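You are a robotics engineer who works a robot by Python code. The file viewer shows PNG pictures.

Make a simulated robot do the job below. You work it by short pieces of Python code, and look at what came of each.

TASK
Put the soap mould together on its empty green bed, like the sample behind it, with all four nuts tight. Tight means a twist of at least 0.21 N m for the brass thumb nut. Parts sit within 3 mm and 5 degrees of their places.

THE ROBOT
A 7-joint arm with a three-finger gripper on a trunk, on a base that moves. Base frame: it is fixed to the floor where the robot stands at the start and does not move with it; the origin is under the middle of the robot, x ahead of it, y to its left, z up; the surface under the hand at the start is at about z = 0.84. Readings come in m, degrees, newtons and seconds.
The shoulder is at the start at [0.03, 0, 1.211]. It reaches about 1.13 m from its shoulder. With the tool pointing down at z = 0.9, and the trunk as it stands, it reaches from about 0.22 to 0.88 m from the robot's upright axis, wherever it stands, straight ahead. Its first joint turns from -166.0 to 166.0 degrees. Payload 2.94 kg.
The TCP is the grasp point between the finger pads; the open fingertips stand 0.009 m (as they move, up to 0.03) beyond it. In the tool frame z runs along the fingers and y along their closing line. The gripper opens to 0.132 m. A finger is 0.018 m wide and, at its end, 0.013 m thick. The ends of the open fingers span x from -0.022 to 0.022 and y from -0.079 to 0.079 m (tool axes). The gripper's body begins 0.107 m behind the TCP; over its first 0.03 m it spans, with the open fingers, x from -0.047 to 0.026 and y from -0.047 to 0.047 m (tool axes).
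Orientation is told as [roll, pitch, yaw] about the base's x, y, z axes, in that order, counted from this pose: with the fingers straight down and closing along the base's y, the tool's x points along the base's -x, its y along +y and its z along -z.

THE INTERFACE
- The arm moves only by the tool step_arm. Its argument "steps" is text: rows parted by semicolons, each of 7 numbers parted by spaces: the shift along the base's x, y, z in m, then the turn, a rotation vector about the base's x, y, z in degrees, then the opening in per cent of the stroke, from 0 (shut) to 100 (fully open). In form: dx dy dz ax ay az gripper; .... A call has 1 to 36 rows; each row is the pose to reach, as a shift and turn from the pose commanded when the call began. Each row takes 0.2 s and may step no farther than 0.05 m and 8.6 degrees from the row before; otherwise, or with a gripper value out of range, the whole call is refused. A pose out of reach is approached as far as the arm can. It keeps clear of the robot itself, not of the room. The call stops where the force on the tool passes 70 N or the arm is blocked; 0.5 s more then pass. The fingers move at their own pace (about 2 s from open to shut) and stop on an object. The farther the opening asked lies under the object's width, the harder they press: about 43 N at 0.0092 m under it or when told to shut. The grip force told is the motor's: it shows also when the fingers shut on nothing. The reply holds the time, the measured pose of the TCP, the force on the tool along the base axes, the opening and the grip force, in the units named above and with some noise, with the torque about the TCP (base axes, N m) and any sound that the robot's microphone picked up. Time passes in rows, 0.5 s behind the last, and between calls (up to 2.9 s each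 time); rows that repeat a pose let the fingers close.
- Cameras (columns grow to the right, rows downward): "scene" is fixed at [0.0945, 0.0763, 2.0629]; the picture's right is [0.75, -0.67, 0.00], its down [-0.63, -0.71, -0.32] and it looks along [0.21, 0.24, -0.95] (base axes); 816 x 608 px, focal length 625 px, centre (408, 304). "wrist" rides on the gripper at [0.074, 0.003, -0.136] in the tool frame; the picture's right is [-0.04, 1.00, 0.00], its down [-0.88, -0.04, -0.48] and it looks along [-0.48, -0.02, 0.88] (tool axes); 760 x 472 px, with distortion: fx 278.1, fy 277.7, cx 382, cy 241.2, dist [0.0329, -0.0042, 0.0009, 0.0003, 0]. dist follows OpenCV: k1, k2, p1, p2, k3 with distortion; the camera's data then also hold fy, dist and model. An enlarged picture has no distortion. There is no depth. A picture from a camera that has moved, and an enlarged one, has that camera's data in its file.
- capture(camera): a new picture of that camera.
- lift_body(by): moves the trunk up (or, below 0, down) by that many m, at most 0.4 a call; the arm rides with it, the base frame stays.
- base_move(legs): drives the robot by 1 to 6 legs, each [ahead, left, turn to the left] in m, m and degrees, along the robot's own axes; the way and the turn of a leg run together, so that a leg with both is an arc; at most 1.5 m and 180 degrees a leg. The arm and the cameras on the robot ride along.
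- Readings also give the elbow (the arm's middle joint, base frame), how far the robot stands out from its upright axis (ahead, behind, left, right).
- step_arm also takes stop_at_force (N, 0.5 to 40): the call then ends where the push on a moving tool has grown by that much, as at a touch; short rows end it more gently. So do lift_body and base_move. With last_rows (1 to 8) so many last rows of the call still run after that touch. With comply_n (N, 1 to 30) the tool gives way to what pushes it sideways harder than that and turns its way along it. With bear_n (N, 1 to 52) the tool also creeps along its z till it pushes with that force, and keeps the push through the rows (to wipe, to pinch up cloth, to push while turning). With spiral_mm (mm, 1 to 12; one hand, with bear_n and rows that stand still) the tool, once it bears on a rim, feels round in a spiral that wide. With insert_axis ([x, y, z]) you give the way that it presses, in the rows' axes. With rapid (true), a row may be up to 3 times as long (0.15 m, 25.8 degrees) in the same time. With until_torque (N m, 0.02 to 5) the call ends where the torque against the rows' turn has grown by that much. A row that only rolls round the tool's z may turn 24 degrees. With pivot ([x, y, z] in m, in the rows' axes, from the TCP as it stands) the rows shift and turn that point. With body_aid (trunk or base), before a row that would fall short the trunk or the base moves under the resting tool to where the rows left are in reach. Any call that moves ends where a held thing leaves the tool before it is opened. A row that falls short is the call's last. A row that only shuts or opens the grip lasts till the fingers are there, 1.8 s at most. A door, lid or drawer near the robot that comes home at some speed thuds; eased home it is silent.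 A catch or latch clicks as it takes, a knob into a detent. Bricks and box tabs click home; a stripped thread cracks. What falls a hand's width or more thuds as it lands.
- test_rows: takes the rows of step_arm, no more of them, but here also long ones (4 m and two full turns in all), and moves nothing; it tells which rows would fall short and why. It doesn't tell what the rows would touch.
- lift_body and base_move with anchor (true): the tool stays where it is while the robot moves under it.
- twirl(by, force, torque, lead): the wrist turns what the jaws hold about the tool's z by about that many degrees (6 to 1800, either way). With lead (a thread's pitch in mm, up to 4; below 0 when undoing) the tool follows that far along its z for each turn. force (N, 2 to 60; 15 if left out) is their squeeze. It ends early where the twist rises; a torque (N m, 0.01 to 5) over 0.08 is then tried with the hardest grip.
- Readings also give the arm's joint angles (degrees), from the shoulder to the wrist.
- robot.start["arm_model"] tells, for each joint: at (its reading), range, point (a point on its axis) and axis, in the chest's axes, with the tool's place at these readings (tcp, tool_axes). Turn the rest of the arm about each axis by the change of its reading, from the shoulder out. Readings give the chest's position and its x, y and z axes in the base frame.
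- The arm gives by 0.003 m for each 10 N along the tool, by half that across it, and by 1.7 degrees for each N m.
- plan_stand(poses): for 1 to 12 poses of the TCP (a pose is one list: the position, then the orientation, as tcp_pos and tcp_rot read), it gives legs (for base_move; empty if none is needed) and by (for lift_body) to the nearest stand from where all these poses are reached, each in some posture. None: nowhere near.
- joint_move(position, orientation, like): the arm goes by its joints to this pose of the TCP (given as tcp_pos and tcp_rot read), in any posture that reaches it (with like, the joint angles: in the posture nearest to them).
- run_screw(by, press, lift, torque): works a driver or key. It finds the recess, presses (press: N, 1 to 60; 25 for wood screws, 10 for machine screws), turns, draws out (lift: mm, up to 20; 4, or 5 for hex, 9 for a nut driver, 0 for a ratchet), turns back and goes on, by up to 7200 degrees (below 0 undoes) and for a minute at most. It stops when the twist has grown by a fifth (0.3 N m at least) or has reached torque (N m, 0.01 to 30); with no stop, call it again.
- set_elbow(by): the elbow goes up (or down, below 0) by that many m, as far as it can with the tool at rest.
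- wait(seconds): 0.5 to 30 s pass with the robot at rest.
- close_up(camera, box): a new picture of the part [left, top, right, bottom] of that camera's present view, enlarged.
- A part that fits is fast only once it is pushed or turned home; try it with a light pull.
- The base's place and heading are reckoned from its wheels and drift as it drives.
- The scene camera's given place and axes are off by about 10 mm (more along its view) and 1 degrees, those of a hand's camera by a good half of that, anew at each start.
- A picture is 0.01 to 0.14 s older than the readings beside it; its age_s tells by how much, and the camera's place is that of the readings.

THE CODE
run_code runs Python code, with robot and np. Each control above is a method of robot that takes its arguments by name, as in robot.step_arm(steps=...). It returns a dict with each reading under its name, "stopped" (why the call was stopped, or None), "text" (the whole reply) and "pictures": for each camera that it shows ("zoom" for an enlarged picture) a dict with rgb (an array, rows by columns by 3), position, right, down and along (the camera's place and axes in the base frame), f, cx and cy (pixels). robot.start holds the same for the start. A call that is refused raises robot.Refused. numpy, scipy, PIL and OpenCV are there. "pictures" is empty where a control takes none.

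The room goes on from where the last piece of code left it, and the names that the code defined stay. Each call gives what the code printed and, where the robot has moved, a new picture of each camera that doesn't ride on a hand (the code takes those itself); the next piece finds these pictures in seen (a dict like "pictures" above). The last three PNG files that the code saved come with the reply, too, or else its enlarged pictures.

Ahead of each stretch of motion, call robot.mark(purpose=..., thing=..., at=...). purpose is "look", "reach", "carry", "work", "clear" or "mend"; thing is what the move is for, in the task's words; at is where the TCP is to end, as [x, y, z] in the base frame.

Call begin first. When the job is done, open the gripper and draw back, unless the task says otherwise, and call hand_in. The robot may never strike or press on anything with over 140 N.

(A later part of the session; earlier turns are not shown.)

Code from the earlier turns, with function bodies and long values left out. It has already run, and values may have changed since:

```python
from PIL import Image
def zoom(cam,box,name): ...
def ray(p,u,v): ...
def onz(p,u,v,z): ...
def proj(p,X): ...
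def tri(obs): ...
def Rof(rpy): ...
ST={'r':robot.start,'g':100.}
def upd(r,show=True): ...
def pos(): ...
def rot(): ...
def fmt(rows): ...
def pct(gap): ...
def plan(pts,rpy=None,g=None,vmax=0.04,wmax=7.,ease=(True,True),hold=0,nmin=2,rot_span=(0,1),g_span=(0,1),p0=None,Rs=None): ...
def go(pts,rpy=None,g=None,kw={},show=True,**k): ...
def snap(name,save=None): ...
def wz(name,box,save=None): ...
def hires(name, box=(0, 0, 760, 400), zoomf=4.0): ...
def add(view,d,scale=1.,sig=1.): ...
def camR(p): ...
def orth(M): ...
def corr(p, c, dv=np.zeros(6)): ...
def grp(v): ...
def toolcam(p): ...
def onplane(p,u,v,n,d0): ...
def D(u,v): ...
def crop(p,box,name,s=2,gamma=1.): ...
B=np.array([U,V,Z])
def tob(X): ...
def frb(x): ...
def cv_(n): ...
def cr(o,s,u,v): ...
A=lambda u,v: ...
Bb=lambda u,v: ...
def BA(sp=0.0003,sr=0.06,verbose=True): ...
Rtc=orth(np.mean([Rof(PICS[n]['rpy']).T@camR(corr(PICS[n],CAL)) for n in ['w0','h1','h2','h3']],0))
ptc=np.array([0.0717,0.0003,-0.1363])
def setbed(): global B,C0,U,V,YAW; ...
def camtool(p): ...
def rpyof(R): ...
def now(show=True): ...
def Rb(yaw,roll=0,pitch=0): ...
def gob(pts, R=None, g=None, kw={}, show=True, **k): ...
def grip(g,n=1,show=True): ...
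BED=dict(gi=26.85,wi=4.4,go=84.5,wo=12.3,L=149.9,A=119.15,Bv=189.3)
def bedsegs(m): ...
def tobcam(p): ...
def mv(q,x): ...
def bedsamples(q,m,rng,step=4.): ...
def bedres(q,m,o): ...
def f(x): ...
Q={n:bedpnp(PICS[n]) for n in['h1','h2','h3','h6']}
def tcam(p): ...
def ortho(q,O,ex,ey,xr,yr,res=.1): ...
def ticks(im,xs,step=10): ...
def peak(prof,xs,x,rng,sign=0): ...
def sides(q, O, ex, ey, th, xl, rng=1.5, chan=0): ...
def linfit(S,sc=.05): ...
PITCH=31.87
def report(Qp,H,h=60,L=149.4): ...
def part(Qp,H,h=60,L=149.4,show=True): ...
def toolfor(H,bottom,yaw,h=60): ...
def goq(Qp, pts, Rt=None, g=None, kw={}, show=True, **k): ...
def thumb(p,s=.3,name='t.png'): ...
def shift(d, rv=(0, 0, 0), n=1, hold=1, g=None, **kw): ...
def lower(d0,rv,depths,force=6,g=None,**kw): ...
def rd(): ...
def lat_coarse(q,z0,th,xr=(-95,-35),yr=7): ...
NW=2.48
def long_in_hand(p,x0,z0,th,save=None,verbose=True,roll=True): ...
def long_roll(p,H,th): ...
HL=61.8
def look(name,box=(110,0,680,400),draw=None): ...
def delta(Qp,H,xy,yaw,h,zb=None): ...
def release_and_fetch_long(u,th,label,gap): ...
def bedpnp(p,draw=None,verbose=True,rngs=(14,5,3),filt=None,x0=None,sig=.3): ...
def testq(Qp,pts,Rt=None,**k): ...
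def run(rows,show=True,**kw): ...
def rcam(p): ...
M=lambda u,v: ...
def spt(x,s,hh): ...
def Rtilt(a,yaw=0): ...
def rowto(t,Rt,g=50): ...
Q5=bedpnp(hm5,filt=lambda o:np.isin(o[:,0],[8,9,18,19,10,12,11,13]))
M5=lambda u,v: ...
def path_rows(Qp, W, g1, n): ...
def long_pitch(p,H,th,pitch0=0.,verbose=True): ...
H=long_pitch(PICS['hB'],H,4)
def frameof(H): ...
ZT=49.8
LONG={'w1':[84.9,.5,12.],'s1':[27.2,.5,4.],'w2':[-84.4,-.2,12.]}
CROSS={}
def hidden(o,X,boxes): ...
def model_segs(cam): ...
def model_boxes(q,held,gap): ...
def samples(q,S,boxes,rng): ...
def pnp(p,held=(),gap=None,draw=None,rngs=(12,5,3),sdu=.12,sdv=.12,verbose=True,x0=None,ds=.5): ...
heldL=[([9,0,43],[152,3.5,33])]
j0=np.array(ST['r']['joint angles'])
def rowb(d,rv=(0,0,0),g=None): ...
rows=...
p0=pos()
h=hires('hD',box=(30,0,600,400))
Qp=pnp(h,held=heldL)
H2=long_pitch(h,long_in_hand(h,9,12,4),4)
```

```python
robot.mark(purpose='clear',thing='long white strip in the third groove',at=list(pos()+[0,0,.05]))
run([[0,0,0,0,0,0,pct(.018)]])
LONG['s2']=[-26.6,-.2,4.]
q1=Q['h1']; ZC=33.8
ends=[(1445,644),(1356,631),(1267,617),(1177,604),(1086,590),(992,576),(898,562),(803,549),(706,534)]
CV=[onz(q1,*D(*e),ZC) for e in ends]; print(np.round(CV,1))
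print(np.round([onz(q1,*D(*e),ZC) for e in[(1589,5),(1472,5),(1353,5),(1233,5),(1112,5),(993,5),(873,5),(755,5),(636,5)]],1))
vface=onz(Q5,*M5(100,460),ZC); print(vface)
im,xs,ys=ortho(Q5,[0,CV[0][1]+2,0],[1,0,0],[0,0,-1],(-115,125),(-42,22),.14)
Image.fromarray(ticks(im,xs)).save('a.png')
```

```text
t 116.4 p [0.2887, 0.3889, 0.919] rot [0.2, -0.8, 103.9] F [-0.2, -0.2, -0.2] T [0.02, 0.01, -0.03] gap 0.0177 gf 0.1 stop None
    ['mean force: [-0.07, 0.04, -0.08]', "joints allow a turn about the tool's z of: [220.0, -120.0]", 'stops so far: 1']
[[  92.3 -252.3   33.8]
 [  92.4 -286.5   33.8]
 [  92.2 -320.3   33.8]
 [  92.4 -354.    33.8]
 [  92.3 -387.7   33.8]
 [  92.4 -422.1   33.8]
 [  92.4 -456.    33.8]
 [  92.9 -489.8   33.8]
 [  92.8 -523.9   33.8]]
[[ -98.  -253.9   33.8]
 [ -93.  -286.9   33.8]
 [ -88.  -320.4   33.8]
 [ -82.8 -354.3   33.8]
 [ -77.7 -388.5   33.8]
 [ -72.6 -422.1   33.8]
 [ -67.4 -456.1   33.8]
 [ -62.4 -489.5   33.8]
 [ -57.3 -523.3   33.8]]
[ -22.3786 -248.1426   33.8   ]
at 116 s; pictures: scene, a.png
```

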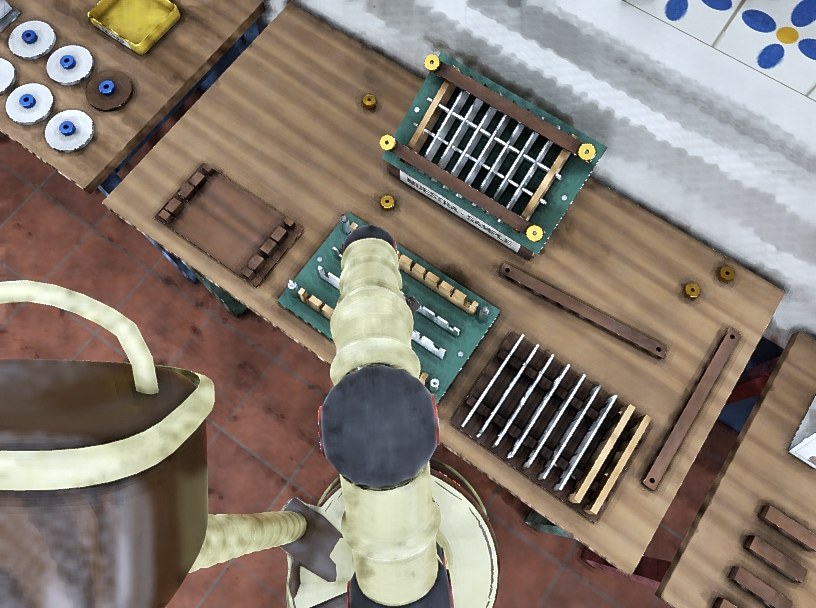

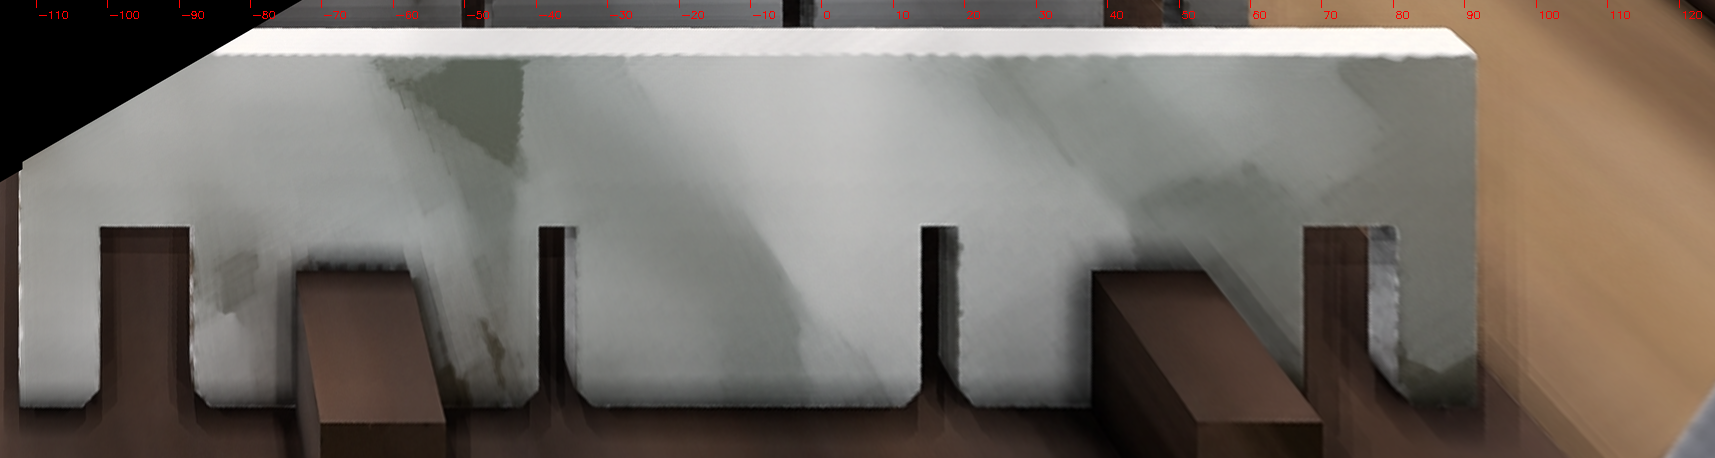

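```python
RV=[-252.6,-286.6,-320.3,-354.1,-388.1,-422.1,-456.0,-489.7,-523.6]; RU=-10.2; HC=49.3; LC=102.
def cross_in_hand(p,z0,th,save=None,x0=None):
    q=tcam(p); y0=lat_coarse(q,z0,th,xr=(-90,-35)); cz=q['position'][2]; cx_=q['position'][0]
    xl=[-92,-85,-78,-70,-62,-54,-46,-38,50,58,66,74,82,90]
    S=sides(q,[0,y0,z0],[-1,0,0],[0,-1,0],th,xl,rng=1.2); dy,sl,mad=linfit(S); y0-=dy
    im,xs,ys=ortho(q,[0,y0,z0],[-1,-sl,0],[0,-1,0],(-115,115),(-th/2+.8,th/2-.8),.05)
    pr=im[...,0].astype(float).mean(0); valid=im.min(axis=(0,2))>0
    far=peak(pr,xs,LC,10,-1); lim=xs[np.argmax(pr>4)]
    near=peak(np.where(xs<lim+.6,pr[np.argmax(pr>4)+14],pr),xs,-LC,6,1)
    if near and near[1]<4: near=None
    if near:
        k=2*LC/(far[0]-near[0]); z=cz+(z0-cz)*k; x=cx_+(-(far[0]+near[0])/2-cx_)*k
    else:
        k=1; z=z0; x=LC-far[0]
    print('cross: x %.2f y %.2f ztop %.2f yaw %.2f width %.2f (n %d mad %.3f) ends'%(x,y0*k,z,np.degrees(sl),np.median(S[:,2])*k,len(S),mad),None if not near else np.round(near,1),np.round(far,1),'lim %.1f'%lim)
    if save:
        im,xs,ys=ortho(q,[0,y0,z0],[-1,-sl,0],[0,-1,0],(-115,115),(-9,9),.2); Image.fromarray(ticks(im,xs)).save(save)
    return dict(c=np.array([x,y0*k,z]),d=np.array([-1,-sl,0.]),roll=np.radians(.1 if th<8 else .6),both=near is not None)
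robot.mark(purpose='reach',thing='white cross strip in the right rack',at=list(frb([RU/1e3,RV[0]/1e3,.047])))
p=rd()['t']
goq(rd(),[p+[0,0,25],p+[0,-2,45],[-20,-110,120],[RU,RV[0]+15,100],[RU,RV[0]+1,82]],Rof([0,0,0]),g=pct(.018),rot_span=(.17,.9),vmax=.035,hold=2)
h=hires('hA',box=(285,0,475,400)); HA=cross_in_hand(h,rd()['t'][2]-33.5,4,'a.png'); o,F=part(rd(),HA,h=0,L=LC); thumb(h,.4)
```

```text
t 120.9 p [0.3675, 0.1413, 0.9425] rot [0.0, 0.0, 14.1] F [0.0, 0.3, 0.7] T [0.03, 0.03, -0.02] gap 0.0177 gf 0.1 stop None
    ['mean force: [-0.12, -0.04, -0.11]', "joints allow a turn about the tool's z of: [160.0, -180.0]", 'stops so far: 1']
cross: x -0.46 y -0.65 ztop 49.24 yaw -0.09 width 4.00 (n 14 mad 0.008) ends [-101.7   32.1] [103.3  11.9] lim -111.9
   part bottom [-112.94 -251.67   34.35] [ -10.94 -251.47   34.35] [  91.06 -251.28   34.35] rpy [0.1  0.   0.11]
at 121 s; pictures: scene, a.png, t.png
```

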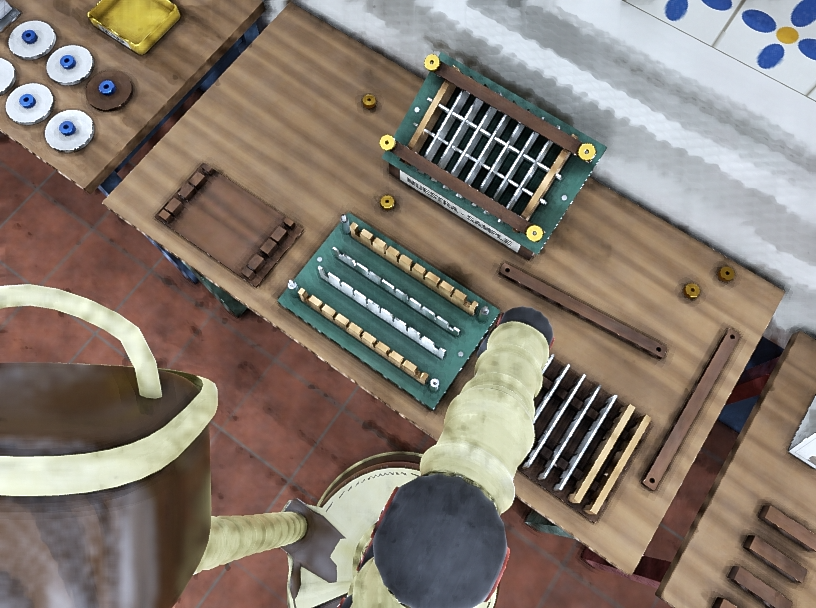

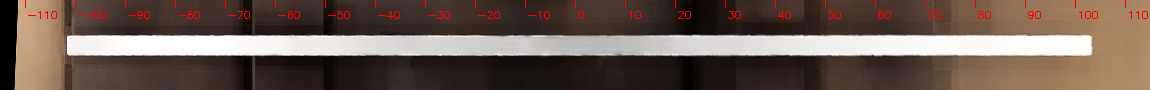

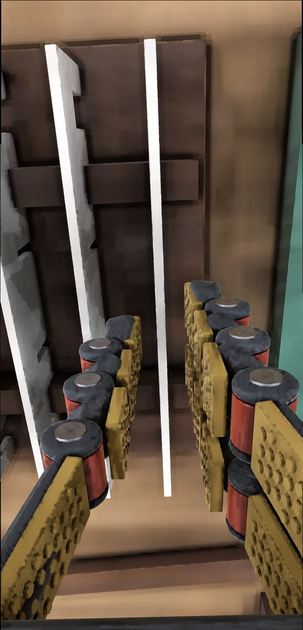

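```python
def grip_cross(HA,th):
    o,F=part(rd(),HA,h=0,L=LC,show=False); c=o[1]
    assert abs(HA['c'][0])<5 and abs(HA['c'][1])<4 and abs(c[2]-34)<3
    goq(rd(),[[c[0]-.8,c[1],c[2]+36],[c[0]-.8,c[1],c[2]+13]],Rof([0,0,rpyof(F)[2]]),vmax=.013,hold=1)
    h=hires('hA',box=(285,0,475,400)); HA=cross_in_hand(h,13,th,'a.png')
    assert abs(HA['c'][1])<1.8
    run([[0,0,0,0,0,0,0]])
    assert abs(ST['r']['finger_gap']*1e3-th)<1
    h=hires('hA2',box=(285,0,475,400)); return cross_in_hand(h,HA['c'][2],th,'a.png')
H=grip_cross(HA,4)
```

```text
t 122.0 p [0.3674, 0.1392, 0.9053] rot [-0.1, 0.1, 14.0] F [-0.8, 0.2, 0.5] T [0.0, 0.07, 0.0] gap 0.0177 gf 0.0 stop None
    ["joints allow a turn about the tool's z of: [160.0, -180.0]", 'stops so far: 1']
cross: x -0.73 y 0.37 ztop 13.18 yaw -0.10 width 3.99 (n 14 mad 0.005) ends [-101.2   26.1] [102.5  11. ] lim -103.9
t 123.4 p [0.3674, 0.1397, 0.905] rot [-0.1, 0.1, 14.1] F [-0.2, 1.0, 0.0] T [0.02, 0.02, 0.02] gap 0.0038 gf 40.4 stop None
    ['mean force: [-0.03, -0.15, 0.01]', "joints allow a turn about the tool's z of: [160.0, -180.0]", 'stops so far: 1']
cross: x -0.66 y 0.00 ztop 12.74 yaw -0.05 width 4.00 (n 14 mad 0.006) ends [-101.4   26.8] [103.2  10. ] lim -103.9
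at 123 s; pictures: scene, a.png
```

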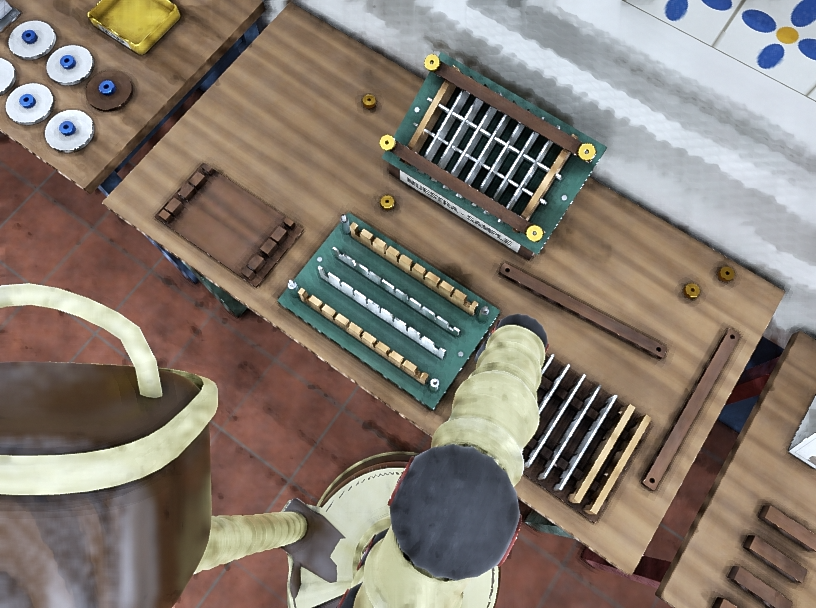

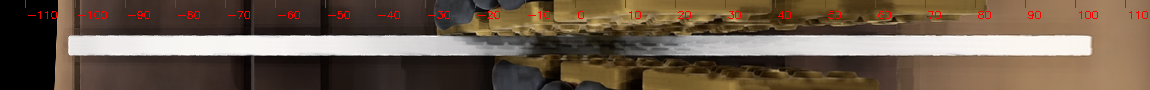

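```python
def liftgo(Qp,ups,pts,Rt=None,g=None,**k):
    # rows straight up first, then a smooth path on from there
    rows=[[0,0,z/1e3,0,0,0,ST['g']] for z in ups]; p1=Qp['t']+[0,0,ups[-1]]
    r2=plan([frb(np.array(x)/1e3) for x in pts],None if Rt is None else rpyof(B.T@Rt),g,p0=frb(p1/1e3),Rs=B.T@Qp['Rt'],**k)
    rows+=[[r[0],r[1],r[2]+ups[-1]/1e3]+list(r[3:]) for r in r2]
    assert len(rows)<=36,len(rows)
    return run(rows)
def model_boxes(q,held,gap):
    I=np.eye(3); bx=[(np.array([u,v,ZT/2-.3]),I,np.array([th/2+.3,149.4,ZT/2-.3])) for u,v,th in LONG.values()]
    bx+=[(np.array([0,v,ZT/2]),I,np.array([103,th/2+1.2,ZT/2+.3])) for v,th in CROSS.values()]
    bx+=[(np.array([su*84.64,sv*167.3,35]),I,np.array([9,9,36])) for su in(1,-1) for sv in(1,-1)]
    Rt=camR(q)@Rtc.T; t=q['position']-Rt@ptc*1e3
    bs=[([0,gap/2+11,-12],[24,12,47]),([0,-gap/2-11,-12],[11,12,47])]
    for i in range(5):
        y=gap/2+13+(48-gap/2-13)*(i+.5)/5; bs+=[([0,y,-62-10*i],[23,11,6]),([0,-y,-62-10*i],[10,11,6])]
    for c,hs in bs+list(held): bx.append((t+Rt@np.array(c,float),Rt,np.array(hs,float)))
    return bx
ROFF=np.array([-.8,1.3,-.5])    # reading minus the pose measured against the bed
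def carry_cross(H,v,th,label,u=0):
    t,Rt=toolfor(H,[u,v,57],0,HC); t=t+ROFF; p=rd()['t']
    robot.mark(purpose='carry',thing=label,at=list(frb([u/1e3,v/1e3,.062])))
    top=146
    pts=[[p[0],p[1]+4,p[2]+80],[p[0]+2,min(p[1]+40,-215),top],[t[0],max(-135,t[1]-25) if t[1]>-110 else t[1]-8,top],[t[0],t[1],t[2]+8],t]
    liftgo(rd(),[6,16,30,46,62],pts,Rt,vmax=.035,ease=(True,True),hold=2)
heldC=lambda th:[([0,0,38],[104,th/2+1.5,27])]
carry_cross(H,0,4,'white cross strip to the middle notches',u=-.5)
h=hires('hB',box=(60,0,700,400)); H=cross_in_hand(h,H['c'][2],4); Qp=pnp(h,held=heldC(4),draw='b.png',sdu=.4,sdv=.3); part(Qp,H,HC,LC); print(rd()['t'])
```

```text
t 127.1 p [0.3141, 0.3881, 0.977] rot [-0.1, 0.1, 14.1] F [-0.2, -1.1, -0.1] T [0.01, 0.03, 0.0] gap 0.0038 gf 40.3 stop None
    ['mean force: [-0.01, -0.35, -0.85]', "joints allow a turn about the tool's z of: [130.0, -210.0]", 'stops so far: 1']
cross: x -0.69 y 0.01 ztop 12.71 yaw -0.02 width 3.99 (n 14 mad 0.002) ends [-101.3   19.2] [102.7  21.4] lim -103.8
pnp n {'g': (168, 0.05), 'r': (70, 0.07), 'l': (89, 0.26)} corr [ 0.84  0.6  -0.55 -0.06 -0.21 -0.01] sd [0.05 0.07 0.02 0.01 0.01 0.  ] strips [-0.14 -0.05 -0.2  -0.05 -0.06 -0.1  -0.    0.03] 
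   tool [ -1.3    0.81 119.22] [-0.15  0.03 -0.1 ]
   part bottom [-102.64    0.9    57.26] [-0.64  0.74 57.2 ] [101.36   0.59  57.14] rpy [-0.05  0.03 -0.09]
[ -3.146    1.5494 118.0932]
at 127 s; pictures: scene, b.png
```

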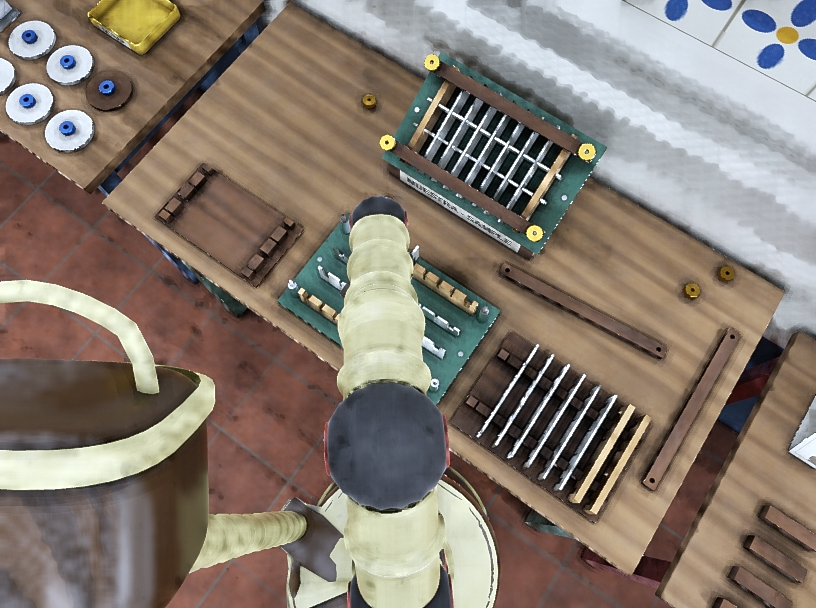

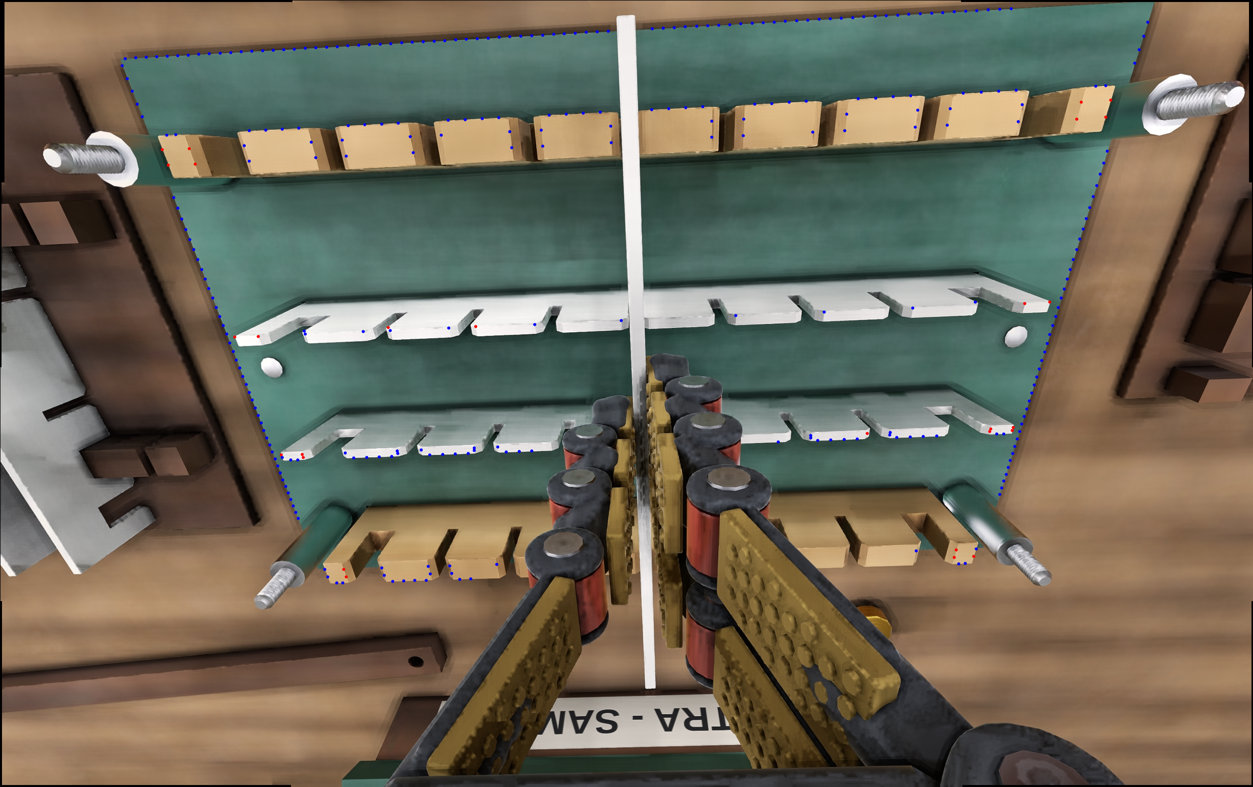

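```python
ims=[]
for u in(84.64,26.87,-26.87,-84.64):
    im,xs,ys=ortho(Qp,[u,0,ZT],[0,1,0],[1,0,0],(-155,155),(-9,9),.18); im=ticks(im,xs); im[int(9/.18),::8]=(255,0,0); ims.append(im)
Image.fromarray(np.vstack(ims)).save('a.png')
```

```text
at 127 s; pictures: a.png
```

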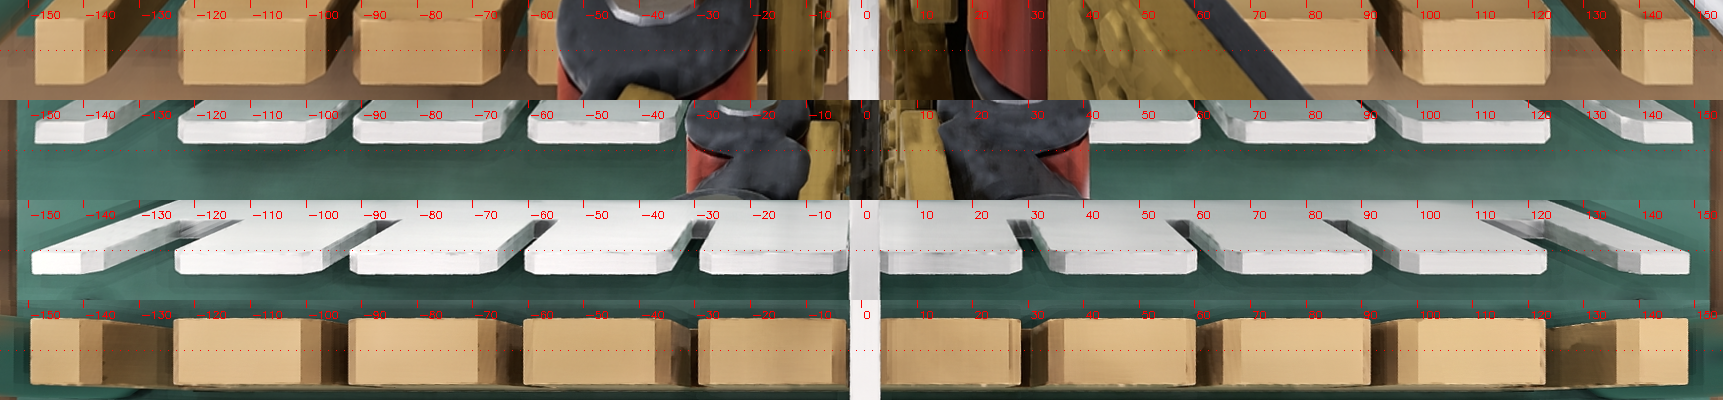

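```python
NOTCH=[(-130.95,6.35)]+[(k*31.8,NW) for k in range(-3,4)]+[(130.95,6.35)]
TEETH=[]; a=-149.1
for c,w in NOTCH: TEETH.append((a,c-w-2.47)); a=c+w+2.47
TEETH.append((a,149.1))
LONG={'w1':[84.8,.45,12.],'s1':[23.6,.45,4.],'w2':[-84.45,-.35,12.],'s2':[-24.5,-.15,4.]}
lower([0.3,-0.45],[0,0,0],[3,7.5,12,16.5,21,25,27],force=8)
h=hires('hC',box=(60,0,700,400)); Qp=pnp(h,held=heldC(4),sdu=.4,sdv=.3); part(Qp,H,HC,LC); thumb(h,.25)
```

```text
t 128.8 p [0.3172, 0.3885, 0.9522] rot [-0.2, 0.2, 14.0] F [-0.2, 0.3, -0.5] T [0.01, 0.0, 0.02] gap 0.0038 gf 40.9 stop None
    ["joints allow a turn about the tool's z of: [130.0, -210.0]", 'stops so far: 1']
   moved [  3.1   -0.37 -24.8 ]
pnp n {'g': (124, 0.08), 'r': (97, 0.09), 'l': (69, 0.75)} corr [ 1.11 -0.54  0.29  0.02 -0.08 -0.04] sd [0.05 0.07 0.01 0.01 0.01 0.  ] strips [-0.   -0.23 -0.41 -0.04 -0.02 -0.08 -0.12 -0.06] 
   tool [ 0.95  0.06 93.04] [-0.23  0.13 -0.12]
   part bottom [-100.5     0.08   31.26] [ 1.5  -0.09 31.03] [103.5   -0.27  30.8 ] rpy [-0.13  0.13 -0.1 ]
at 129 s; pictures: scene, t.png
```

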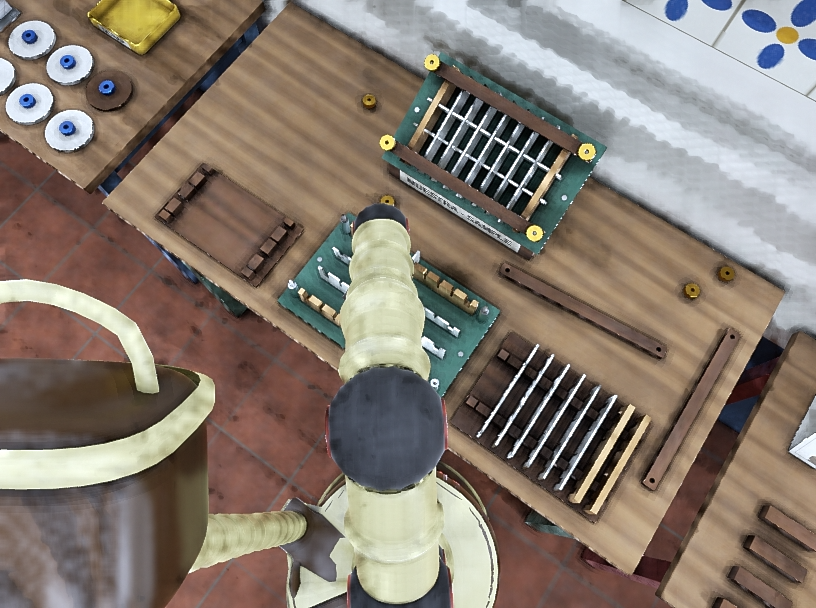

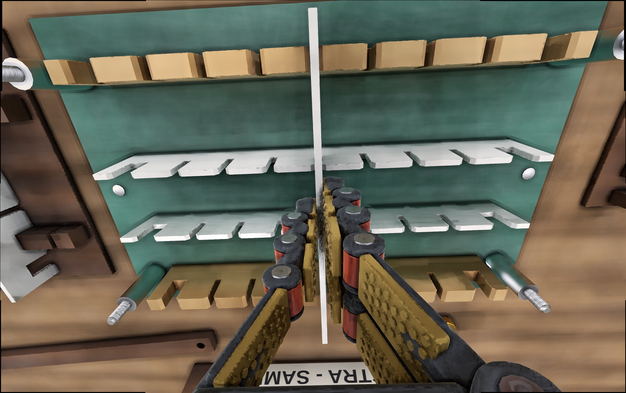

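```python
NOTCH=[(-131.0,6.35)]+[(k*31.87,NW) for k in range(-3,4)]+[(131.0,6.35)]
TEETH=[]; a=-149.1
for c,w in NOTCH: TEETH.append((a,c-w-2.47)); a=c+w+2.47
TEETH.append((a,149.1))
lower([-1.4,0.1],[0,0,0],[1.5,4,6.5,9,12,16,20,24,27,29.5,32,34,36],force=10)
h=hires('hD',box=(60,0,700,400)); H2=cross_in_hand(h,H['c'][2],4); Qp=pnp(h,held=heldC(4),sdu=.4,sdv=.3); part(Qp,H2,HC,LC); thumb(h,.35)
```

```text
t 132.0 p [0.3158, 0.389, 0.9226] rot [-0.1, 0.1, 14.1] F [0.2, -0.3, 2.0] T [-0.01, 0.03, 0.02] gap 0.0038 gf 40.2 stop stopped in row 13: the force on the tool changed by as much as was asked; the commanded pose now lies on the row's line, as far along as the tool got
    ["joints allow a turn about the tool's z of: [130.0, -210.0]", 'stops so far: 1', "stopped in row 13: the force on the tool changed by as much as was asked; the commanded pose now lies on the row's line, as far along as the tool got"]
   moved [ -1.24   0.83 -29.6 ]
cross: x -0.69 y 0.01 ztop 12.70 yaw -0.03 width 4.00 (n 14 mad 0.002) ends [-101.3   39. ] [102.7  11.4] lim -103.8
pnp n {'g': (74, 0.04), 'r': (38, 0.14), 'l': (45, 0.25)} corr [ 0.04 -0.38  0.24 -0.05 -0.04 -0.03] sd [0.05 0.11 0.01 0.02 0.01 0.  ] strips [-0.21  0.   -0.   -0.    0.09 -0.07 -0.   -0.3 ] 
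   tool [-0.3  -0.02 63.26] [-0.17  0.07 -0.06]
   part bottom [-101.7    -0.05    1.38] [ 0.3  -0.11  1.25] [102.3   -0.16   1.12] rpy [-0.07  0.07 -0.03]
at 132 s; pictures: scene, t.png
```

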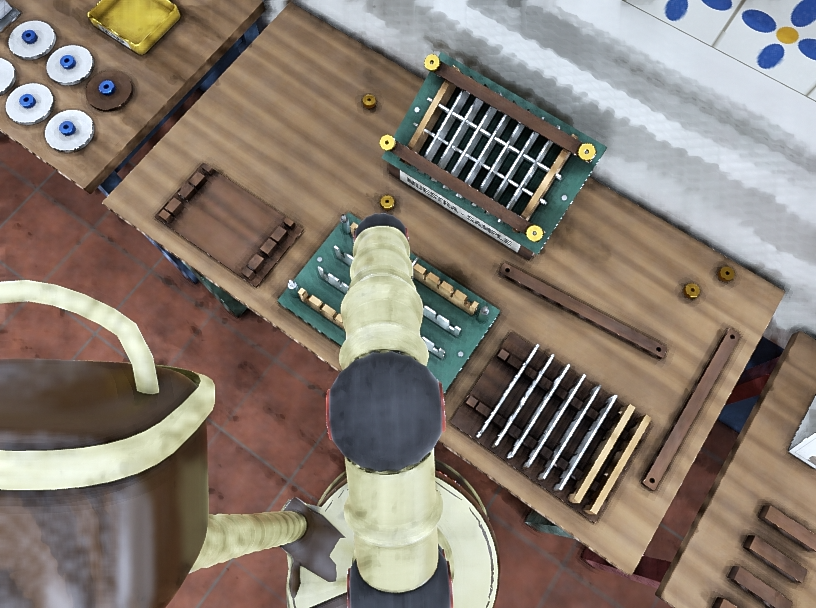

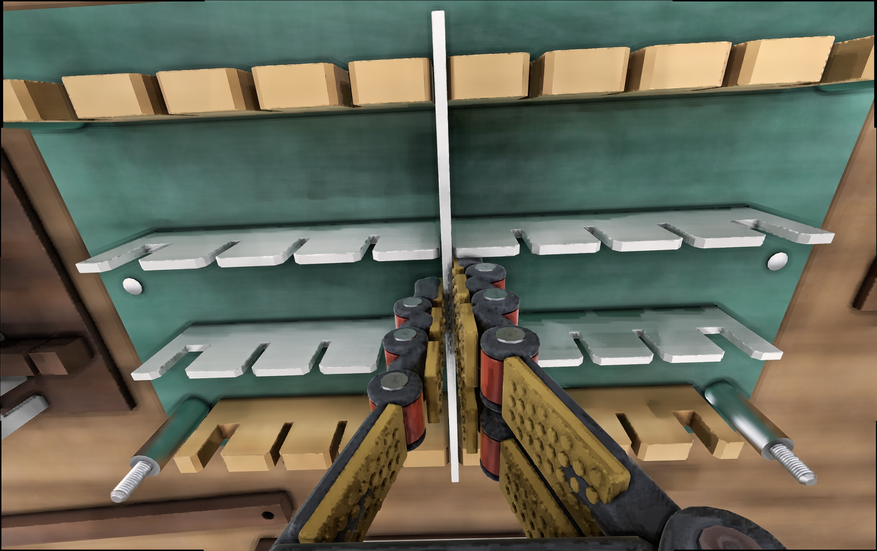

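```python
CROSS['c0']=[-.1,4.]; LONG['s1'][0]=26.4; LONG['s2'][0]=-26.4
def release_fetch_cross(i,th,label,gap):
    robot.mark(purpose='clear',thing='cross strip in the mould',at=list(pos()+[0,0,.04]))
    run([[0,0,0,0,0,0,pct(ST['r']['finger_gap']+.009)]],show=False)
    p=rd()['t']; v=RV[i]+1.2
    robot.mark(purpose='reach',thing=label,at=list(frb([RU/1e3,v/1e3,.047])))
    liftgo(rd(),[8,22,36],[[p[0],p[1]-12,112],[-8,(p[1]+v)/2,116],[RU-1,v+15,102],[RU-1,v,82]],Rof([0,0,0.05]),g=pct(gap),g_span=(0.1,.5),vmax=.04,hold=2)
    h=hires('hA',box=(285,0,475,400)); HA=cross_in_hand(h,rd()['t'][2]-34,th,'a.png')
    return grip_cross(HA,th)
H=release_fetch_cross(1,4,'white cross strip in the right rack',.018)
carry_cross(H,3*PITCH,4,'white cross strip to its notches',u=-1)
h=hires('hB',box=(60,0,700,400)); H=cross_in_hand(h,H['c'][2],4); Qp=pnp(h,held=heldC(4),draw='b.png',sdu=.5,sdv=.3); part(Qp,H,HC,LC); print(rd()['t'])
im,xs,ys=ortho(Qp,[0,-.1+2,0],[1,0,0],[0,0,-1],(-110,110),(-58,6),.18); im=ticks(im,xs); im[int((58-ZT)/.18),::8]=(255,0,0); im[int(58/.18),::8]=(255,0,0); Image.fromarray(im).save('a.png')
```

```text
t 136.0 p [0.3772, 0.1065, 0.9423] rot [-0.1, 0.0, 14.0] F [0.2, -0.1, -0.5] T [0.02, -0.01, 0.02] gap 0.0179 gf 0.1 stop None
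    ['mean force: [0.65, -0.49, -0.6]', "joints allow a turn about the tool's z of: [170.0, -170.0]", 'stops so far: 1']
cross: x 1.81 y 0.27 ztop 49.42 yaw -0.13 width 4.01 (n 14 mad 0.006) ends [-103.8   25.4] [100.2  10.2] lim -111.7
t 137.7 p [0.375, 0.1083, 0.9056] rot [-0.2, -0.1, 14.0] F [-0.3, 0.4, 0.6] T [0.02, -0.01, 0.0] gap 0.0179 gf 0.0 stop None
    ["joints allow a turn about the tool's z of: [170.0, -170.0]", 'stops so far: 1']
cross: x -0.74 y -1.09 ztop 12.09 yaw -0.16 width 4.00 (n 14 mad 0.006) ends [-101.4   23.5] [103.8   9.1] lim -103.9
t 138.8 p [0.3746, 0.1078, 0.9056] rot [-0.2, -0.1, 14.2] F [1.8, -1.6, 0.1] T [-0.1, -0.02, -0.03] gap 0.0041 gf 39.8 stop None
    ['mean force: [0.32, -0.63, -0.05]', "joints allow a turn about the tool's z of: [170.0, -170.0]", 'stops so far: 1']
cross: x -1.09 y 0.10 ztop 12.26 yaw 0.05 width 4.01 (n 14 mad 0.006) ends [-100.9   27.6] [102.9   9.3] lim -103.7
t 143.3 p [0.2911, 0.4785, 0.9779] rot [0.2, -0.4, 14.3] F [-0.3, -0.4, 0.1] T [0.03, 0.0, -0.02] gap 0.0041 gf 40.3 stop None
    ['mean force: [0.11, -0.09, -0.7]', "joints allow a turn about the tool's z of: [120.0, -210.0]", 'stops so far: 1']
cross: x -1.12 y 0.04 ztop 12.24 yaw -0.02 width 4.00 (n 14 mad 0.003) ends [-100.9   19.6] [103.1  23. ] lim -103.7
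pnp n {'g': (143, 0.05), 'r': (75, 0.08), 'l': (52, 0.16)} corr [ 0.84 -0.79  0.36 -0.06 -0.13  0.03] sd [0.1  0.1  0.06 0.02 0.02 0.  ] strips [-0.2   0.    0.47  0.    0.05  0.05 -0.   -0.22] 
   tool [ -1.84  93.47 118.98] [ 0.14 -0.33  0.14]
   part bottom [-102.36   93.49   56.87] [-0.36 93.76 57.45] [101.63  94.03  58.04] rpy [ 0.24 -0.33  0.15]
[ -3.4623  94.8289 118.9932]
at 143 s; pictures: scene, b.png, a.png
```

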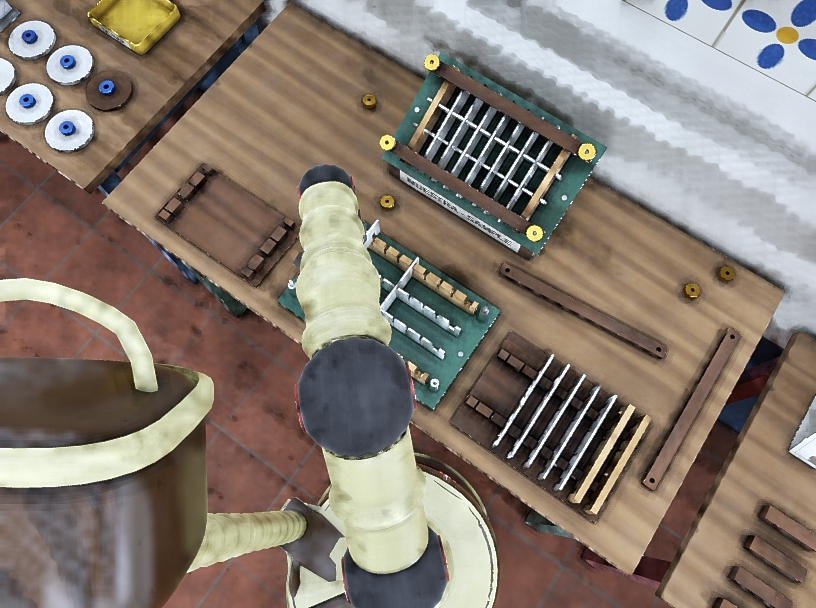

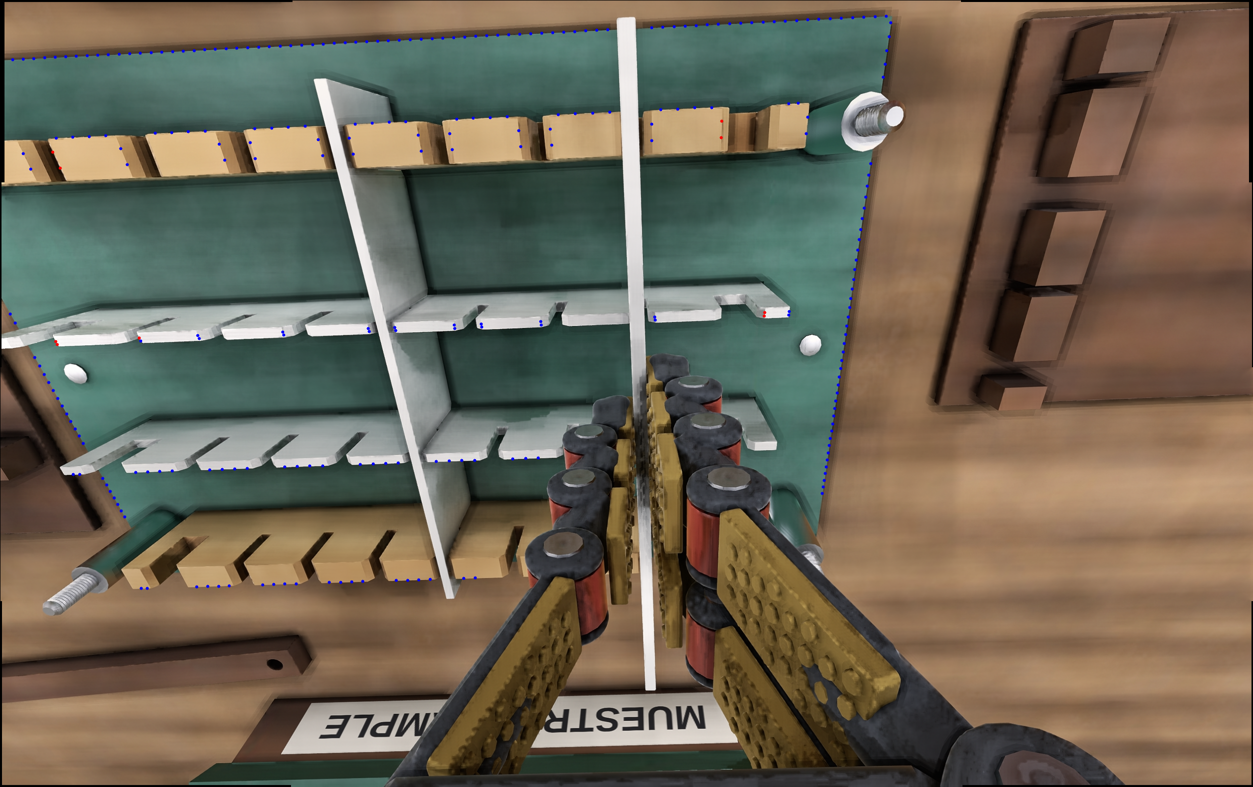

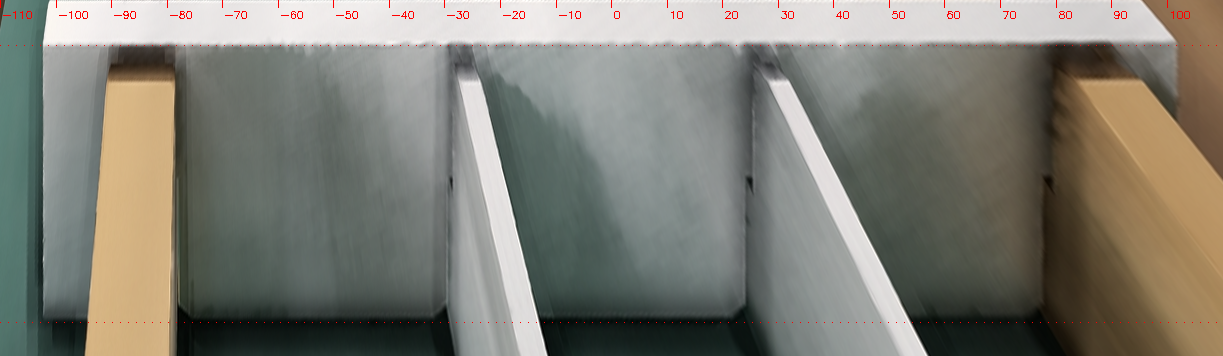

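```python
LONG={'w1':[84.7,.45,12.],'s1':[26.9,.45,4.],'w2':[-84.45,-.3,12.],'s2':[-26.4,-.25,4.]}
def place_cross(name,H,Qp,v,th):
    held=heldC(th)
    d,rv,zb=delta(Qp,H,[0,v],0,HC); print('  delta',np.round(d,2),np.round(rv,2))
    assert np.abs(d[:2]).max()<5 and np.abs(rv).max()<1.2
    dz=zb-30.5; rv=np.where(np.abs(rv)>.3,rv*.5,0)
    r=lower([d[0]-.9,d[1]*.8],rv,[2,6]+list(np.linspace(10.5,dz-2,4))+[dz],force=8)
    h=hires('hC',box=(100,0,660,400)); Qp=pnp(h,held=held,sdu=.3,sdv=.3); o,F=part(Qp,H,HC,LC)
    d,rv,zb=delta(Qp,H,[0,v],0,HC)
    assert np.abs(d[:2]).max()<3.5
    d=np.where(np.abs(d)>.4,d*.85,0)
    r=lower(d,[0,0,0],[1.5,4,7,10.5,15,19.5,zb-7,zb-4,zb-1.5,zb+1,zb+3,zb+5,zb+6.5],force=10)
    h=hires('hD',box=(100,0,660,400)); H2=cross_in_hand(h,H['c'][2],th); Qp=pnp(h,held=held,sdu=.3,sdv=.3); o,F=part(Qp,H2,0,LC); thumb(h,.3)
    assert max(x[2] for x in o)<51.3 and abs(o[1][1]-v)<1.2, 'not seated'
    CROSS[name]=[v,float(th)]
place_cross('c3',H,Qp,3*PITCH,4)
```

```text
delta [0.72 2.11 0.01] [-0.24  0.33 -0.15]
t 145.2 p [0.2904, 0.4796, 0.9505] rot [0.2, -0.4, 14.3] F [-0.3, -0.6, -0.9] T [0.0, 0.01, -0.02] gap 0.0041 gf 40.6 stop None
    ["joints allow a turn about the tool's z of: [120.0, -220.0]", 'stops so far: 1']
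   moved [ -0.41   1.24 -27.4 ]
pnp n {'g': (88, 0.04), 'r': (65, 0.09), 'l': (52, 0.21)} corr [ 0.77 -1.19 -0.84 -0.01 -0.09  0.05] sd [0.12 0.09 0.05 0.02 0.03 0.01] strips [-0.22 -0.59 -0.03 -0.    0.08  0.03 -0.   -0.05] 
   tool [-2.41 95.44 91.73] [ 0.1  -0.29  0.13]
   part bottom [-102.98   95.42   29.68] [-0.98 95.68 30.2 ] [101.02  95.94  30.72] rpy [ 0.2  -0.29  0.15]
t 148.2 p [0.291, 0.4838, 0.922] rot [0.5, 0.1, 14.2] F [-3.9, -0.2, 1.5] T [0.04, 0.01, -0.03] gap 0.0041 gf 40.1 stop stopped in row 13: the force on the tool changed by as much as was asked; the commanded pose now lies on the row's line, as far along as the tool got
    ["joints allow a turn about the tool's z of: [120.0, -210.0]", 'stops so far: 1', "stopped in row 13: the force on the tool changed by as much as was asked; the commanded pose now lies on the row's line, as far along as the tool got"]
   moved [  1.6    3.93 -28.5 ]
cross: x -1.13 y 0.02 ztop 12.16 yaw 0.00 width 4.01 (n 14 mad 0.003) ends [-100.9   36.7] [103.2  12.7] lim -103.7
pnp n {'g': (37, 0.03), 'r': (82, 0.06), 'l': (32, 0.14)} corr [-0.16 -1.35  0.87 -0.09 -0.15 -0.04] sd [0.17 0.09 0.1  0.02 0.03 0.01] strips [-0.22  0.04  0.24  0.08  0.   -0.   -0.02 -0.01] 
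   tool [-1.02 96.39 62.77] [0.36 0.06 0.  ]
   part bottom [-101.91   96.48   50.71] [ 0.09 96.49 50.6 ] [102.09  96.5   50.49] rpy [0.46 0.06 0.  ]
at 148 s; pictures: scene, t.png
```

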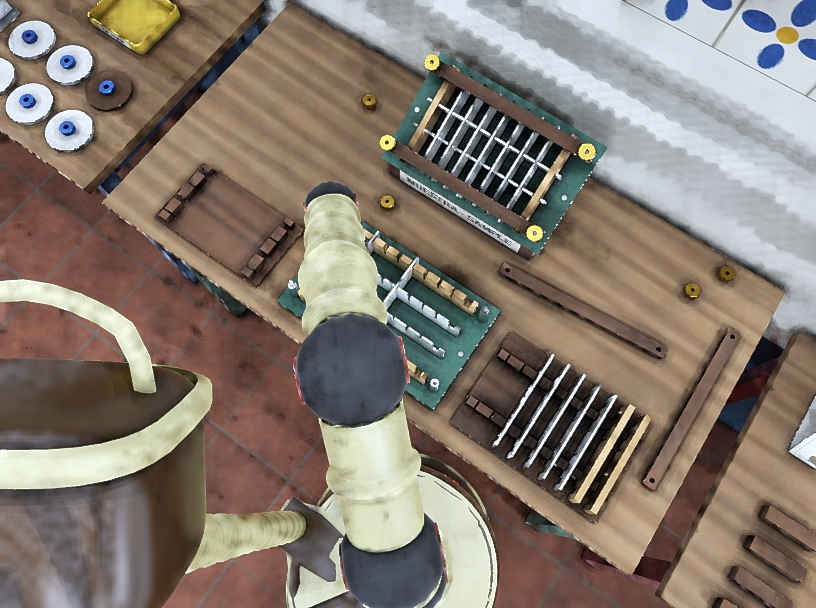

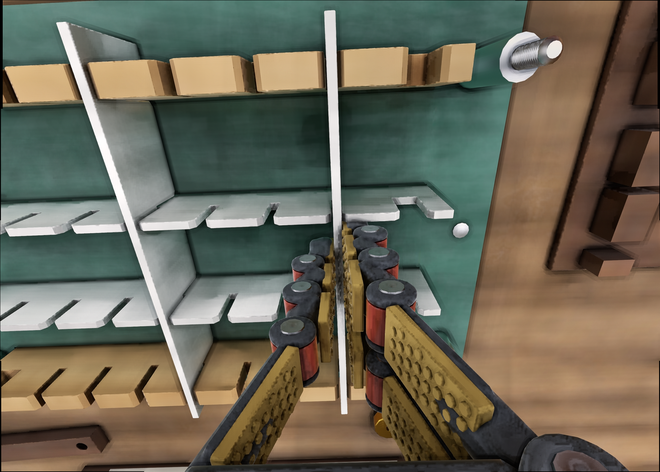

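```python
def cycle(i,k,th=4,gap=.018):
    v=k*PITCH if abs(k)<4 else np.sign(k)*131.0
    nm='white' if th<8 else 'wood'
    H=release_fetch_cross(i,th,nm+' cross strip in the right rack',gap)
    carry_cross(H,v,th,nm+' cross strip to its notches',u=-.5)
    h=hires('hB',box=(60,0,700,400)); H=cross_in_hand(h,H['c'][2],th); Qp=pnp(h,held=heldC(th),sdu=.3,sdv=.4); part(Qp,H,HC,LC)
    ST['H'],ST['Qp']=H,Qp
    place_cross('c%d'%k,H,Qp,v,th)
cycle(2,2)
```

```text
t 153.9 p [0.3851, 0.0744, 0.9402] rot [-0.2, -0.1, 14.2] F [0.3, -0.1, -0.5] T [0.01, 0.0, -0.02] gap 0.0172 gf 0.1 stop None
    ['mean force: [-0.22, -0.04, -0.14]', "joints allow a turn about the tool's z of: [170.0, -160.0]", 'stops so far: 1']
cross: x 0.23 y -0.40 ztop 46.96 yaw 0.06 width 4.01 (n 14 mad 0.006) ends [-102.3   30.3] [102.1  10.8] lim -111.3
t 155.3 p [0.3859, 0.0752, 0.9057] rot [-0.2, -0.1, 14.2] F [0.3, 0.0, 0.4] T [0.0, 0.01, -0.01] gap 0.0172 gf 0.1 stop None
    ["joints allow a turn about the tool's z of: [170.0, -160.0]", 'stops so far: 1']
cross: x 1.13 y -0.41 ztop 14.00 yaw 0.07 width 4.01 (n 14 mad 0.005) ends [-102.9   28.8] [99.7  8.5] lim -103.9
t 156.5 p [0.3861, 0.0754, 0.9061] rot [-0.3, 0.0, 14.2] F [-0.3, 0.9, 0.1] T [0.0, -0.03, 0.0] gap 0.0041 gf 40.5 stop None
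    ['mean force: [-0.17, 0.06, -0.16]', "joints allow a turn about the tool's z of: [170.0, -160.0]", 'stops so far: 1']
cross: x 1.39 y 0.04 ztop 14.35 yaw 0.01 width 4.00 (n 14 mad 0.005) ends [-103.3   24.5] [100.2   9.5] lim -104.1
t 161.0 p [0.3011, 0.4493, 0.98] rot [0.1, 0.0, 14.2] F [0.4, 1.1, 0.7] T [0.0, 0.01, 0.02] gap 0.0041 gf 40.6 stop None
    ['mean force: [0.07, 0.4, -1.13]', "joints allow a turn about the tool's z of: [120.0, -210.0]", 'stops so far: 1']
cross: x 1.36 y 0.03 ztop 14.31 yaw -0.02 width 4.00 (n 14 mad 0.002) ends [-103.4   18. ] [100.7  21.4] lim -104.2
pnp n {'g': (166, 0.05), 'r': (110, 0.06), 'l': (62, 0.31)} corr [ 0.68 -1.16 -0.78  0.01 -0.07 -0.07] sd [0.07 0.08 0.03 0.01 0.01 0.  ] strips [ 0.06  0.01  0.08  0.07  0.22  0.21 -0.34  0.08] 
   tool [  0.25  63.15 121.03] [0.04 0.08 0.04]
   part bottom [-103.2    63.2    57.55] [-1.2  63.31 57.41] [100.8   63.42  57.28] rpy [0.14 0.08 0.06]
  delta [1.11 0.58 0.  ] [-0.14 -0.08 -0.06]
t 162.8 p [0.2997, 0.4509, 0.9519] rot [0.1, 0.0, 14.2] F [-0.1, 1.0, -0.2] T [0.04, -0.03, -0.02] gap 0.0041 gf 40.7 stop None
    ["joints allow a turn about the tool's z of: [120.0, -210.0]", 'stops so far: 1']
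   moved [ -0.97   1.89 -28.1 ]
pnp n {'g': (99, 0.05), 'r': (38, 0.08), 'l': (52, 0.6)} corr [ 1.33 -1.1  -0.63 -0.07 -0.15 -0.07] sd [0.09 0.1  0.05 0.01 0.02 0.01] strips [ 0.04 -0.08  0.05 -0.12 -0.   -0.1  -0.    0.18] 
   tool [ 0.14 63.62 93.6 ] [0.01 0.05 0.08]
   part bottom [-103.28   63.57   30.07] [-1.28 63.75 29.99] [100.72  63.92  29.9 ] rpy [0.11 0.05 0.1 ]
t 166.0 p [0.3024, 0.4511, 0.9235] rot [0.4, 0.1, 14.2] F [-1.5, -0.7, 0.6] T [0.05, 0.04, 0.01] gap 0.0041 gf 40.2 stop stopped in row 13: the force on the tool changed by as much as was asked; the commanded pose now lies on the row's line, as far along as the tool got
    ["joints allow a turn about the tool's z of: [120.0, -210.0]", 'stops so far: 1', "stopped in row 13: the force on the tool changed by as much as was asked; the commanded pose now lies on the row's line, as far along as the tool got"]
   moved [  2.67  -0.46 -28.4 ]
cross: x 1.34 y -0.00 ztop 14.24 yaw -0.03 width 3.99 (n 14 mad 0.005) ends [-103.4   41. ] [100.7  12.7] lim -104.2
pnp n {'g': (44, 0.03), 'r': (89, 0.08), 'l': (48, 0.3)} corr [ 1.15 -0.82  0.58  0.01 -0.07  0.07] sd [0.16 0.08 0.05 0.01 0.02 0.  ] strips [-0.06 -0.15  0.14 -0.13  0.14 -0.15 -0.27  0.01] 
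   tool [ 1.73 63.88 64.73] [0.19 0.04 0.08]
   part bottom [-101.62   63.73   50.55] [ 0.38 63.93 50.49] [102.38  64.12  50.43] rpy [0.29 0.04 0.11]
at 166 s; pictures: scene, a.png, t.png
```

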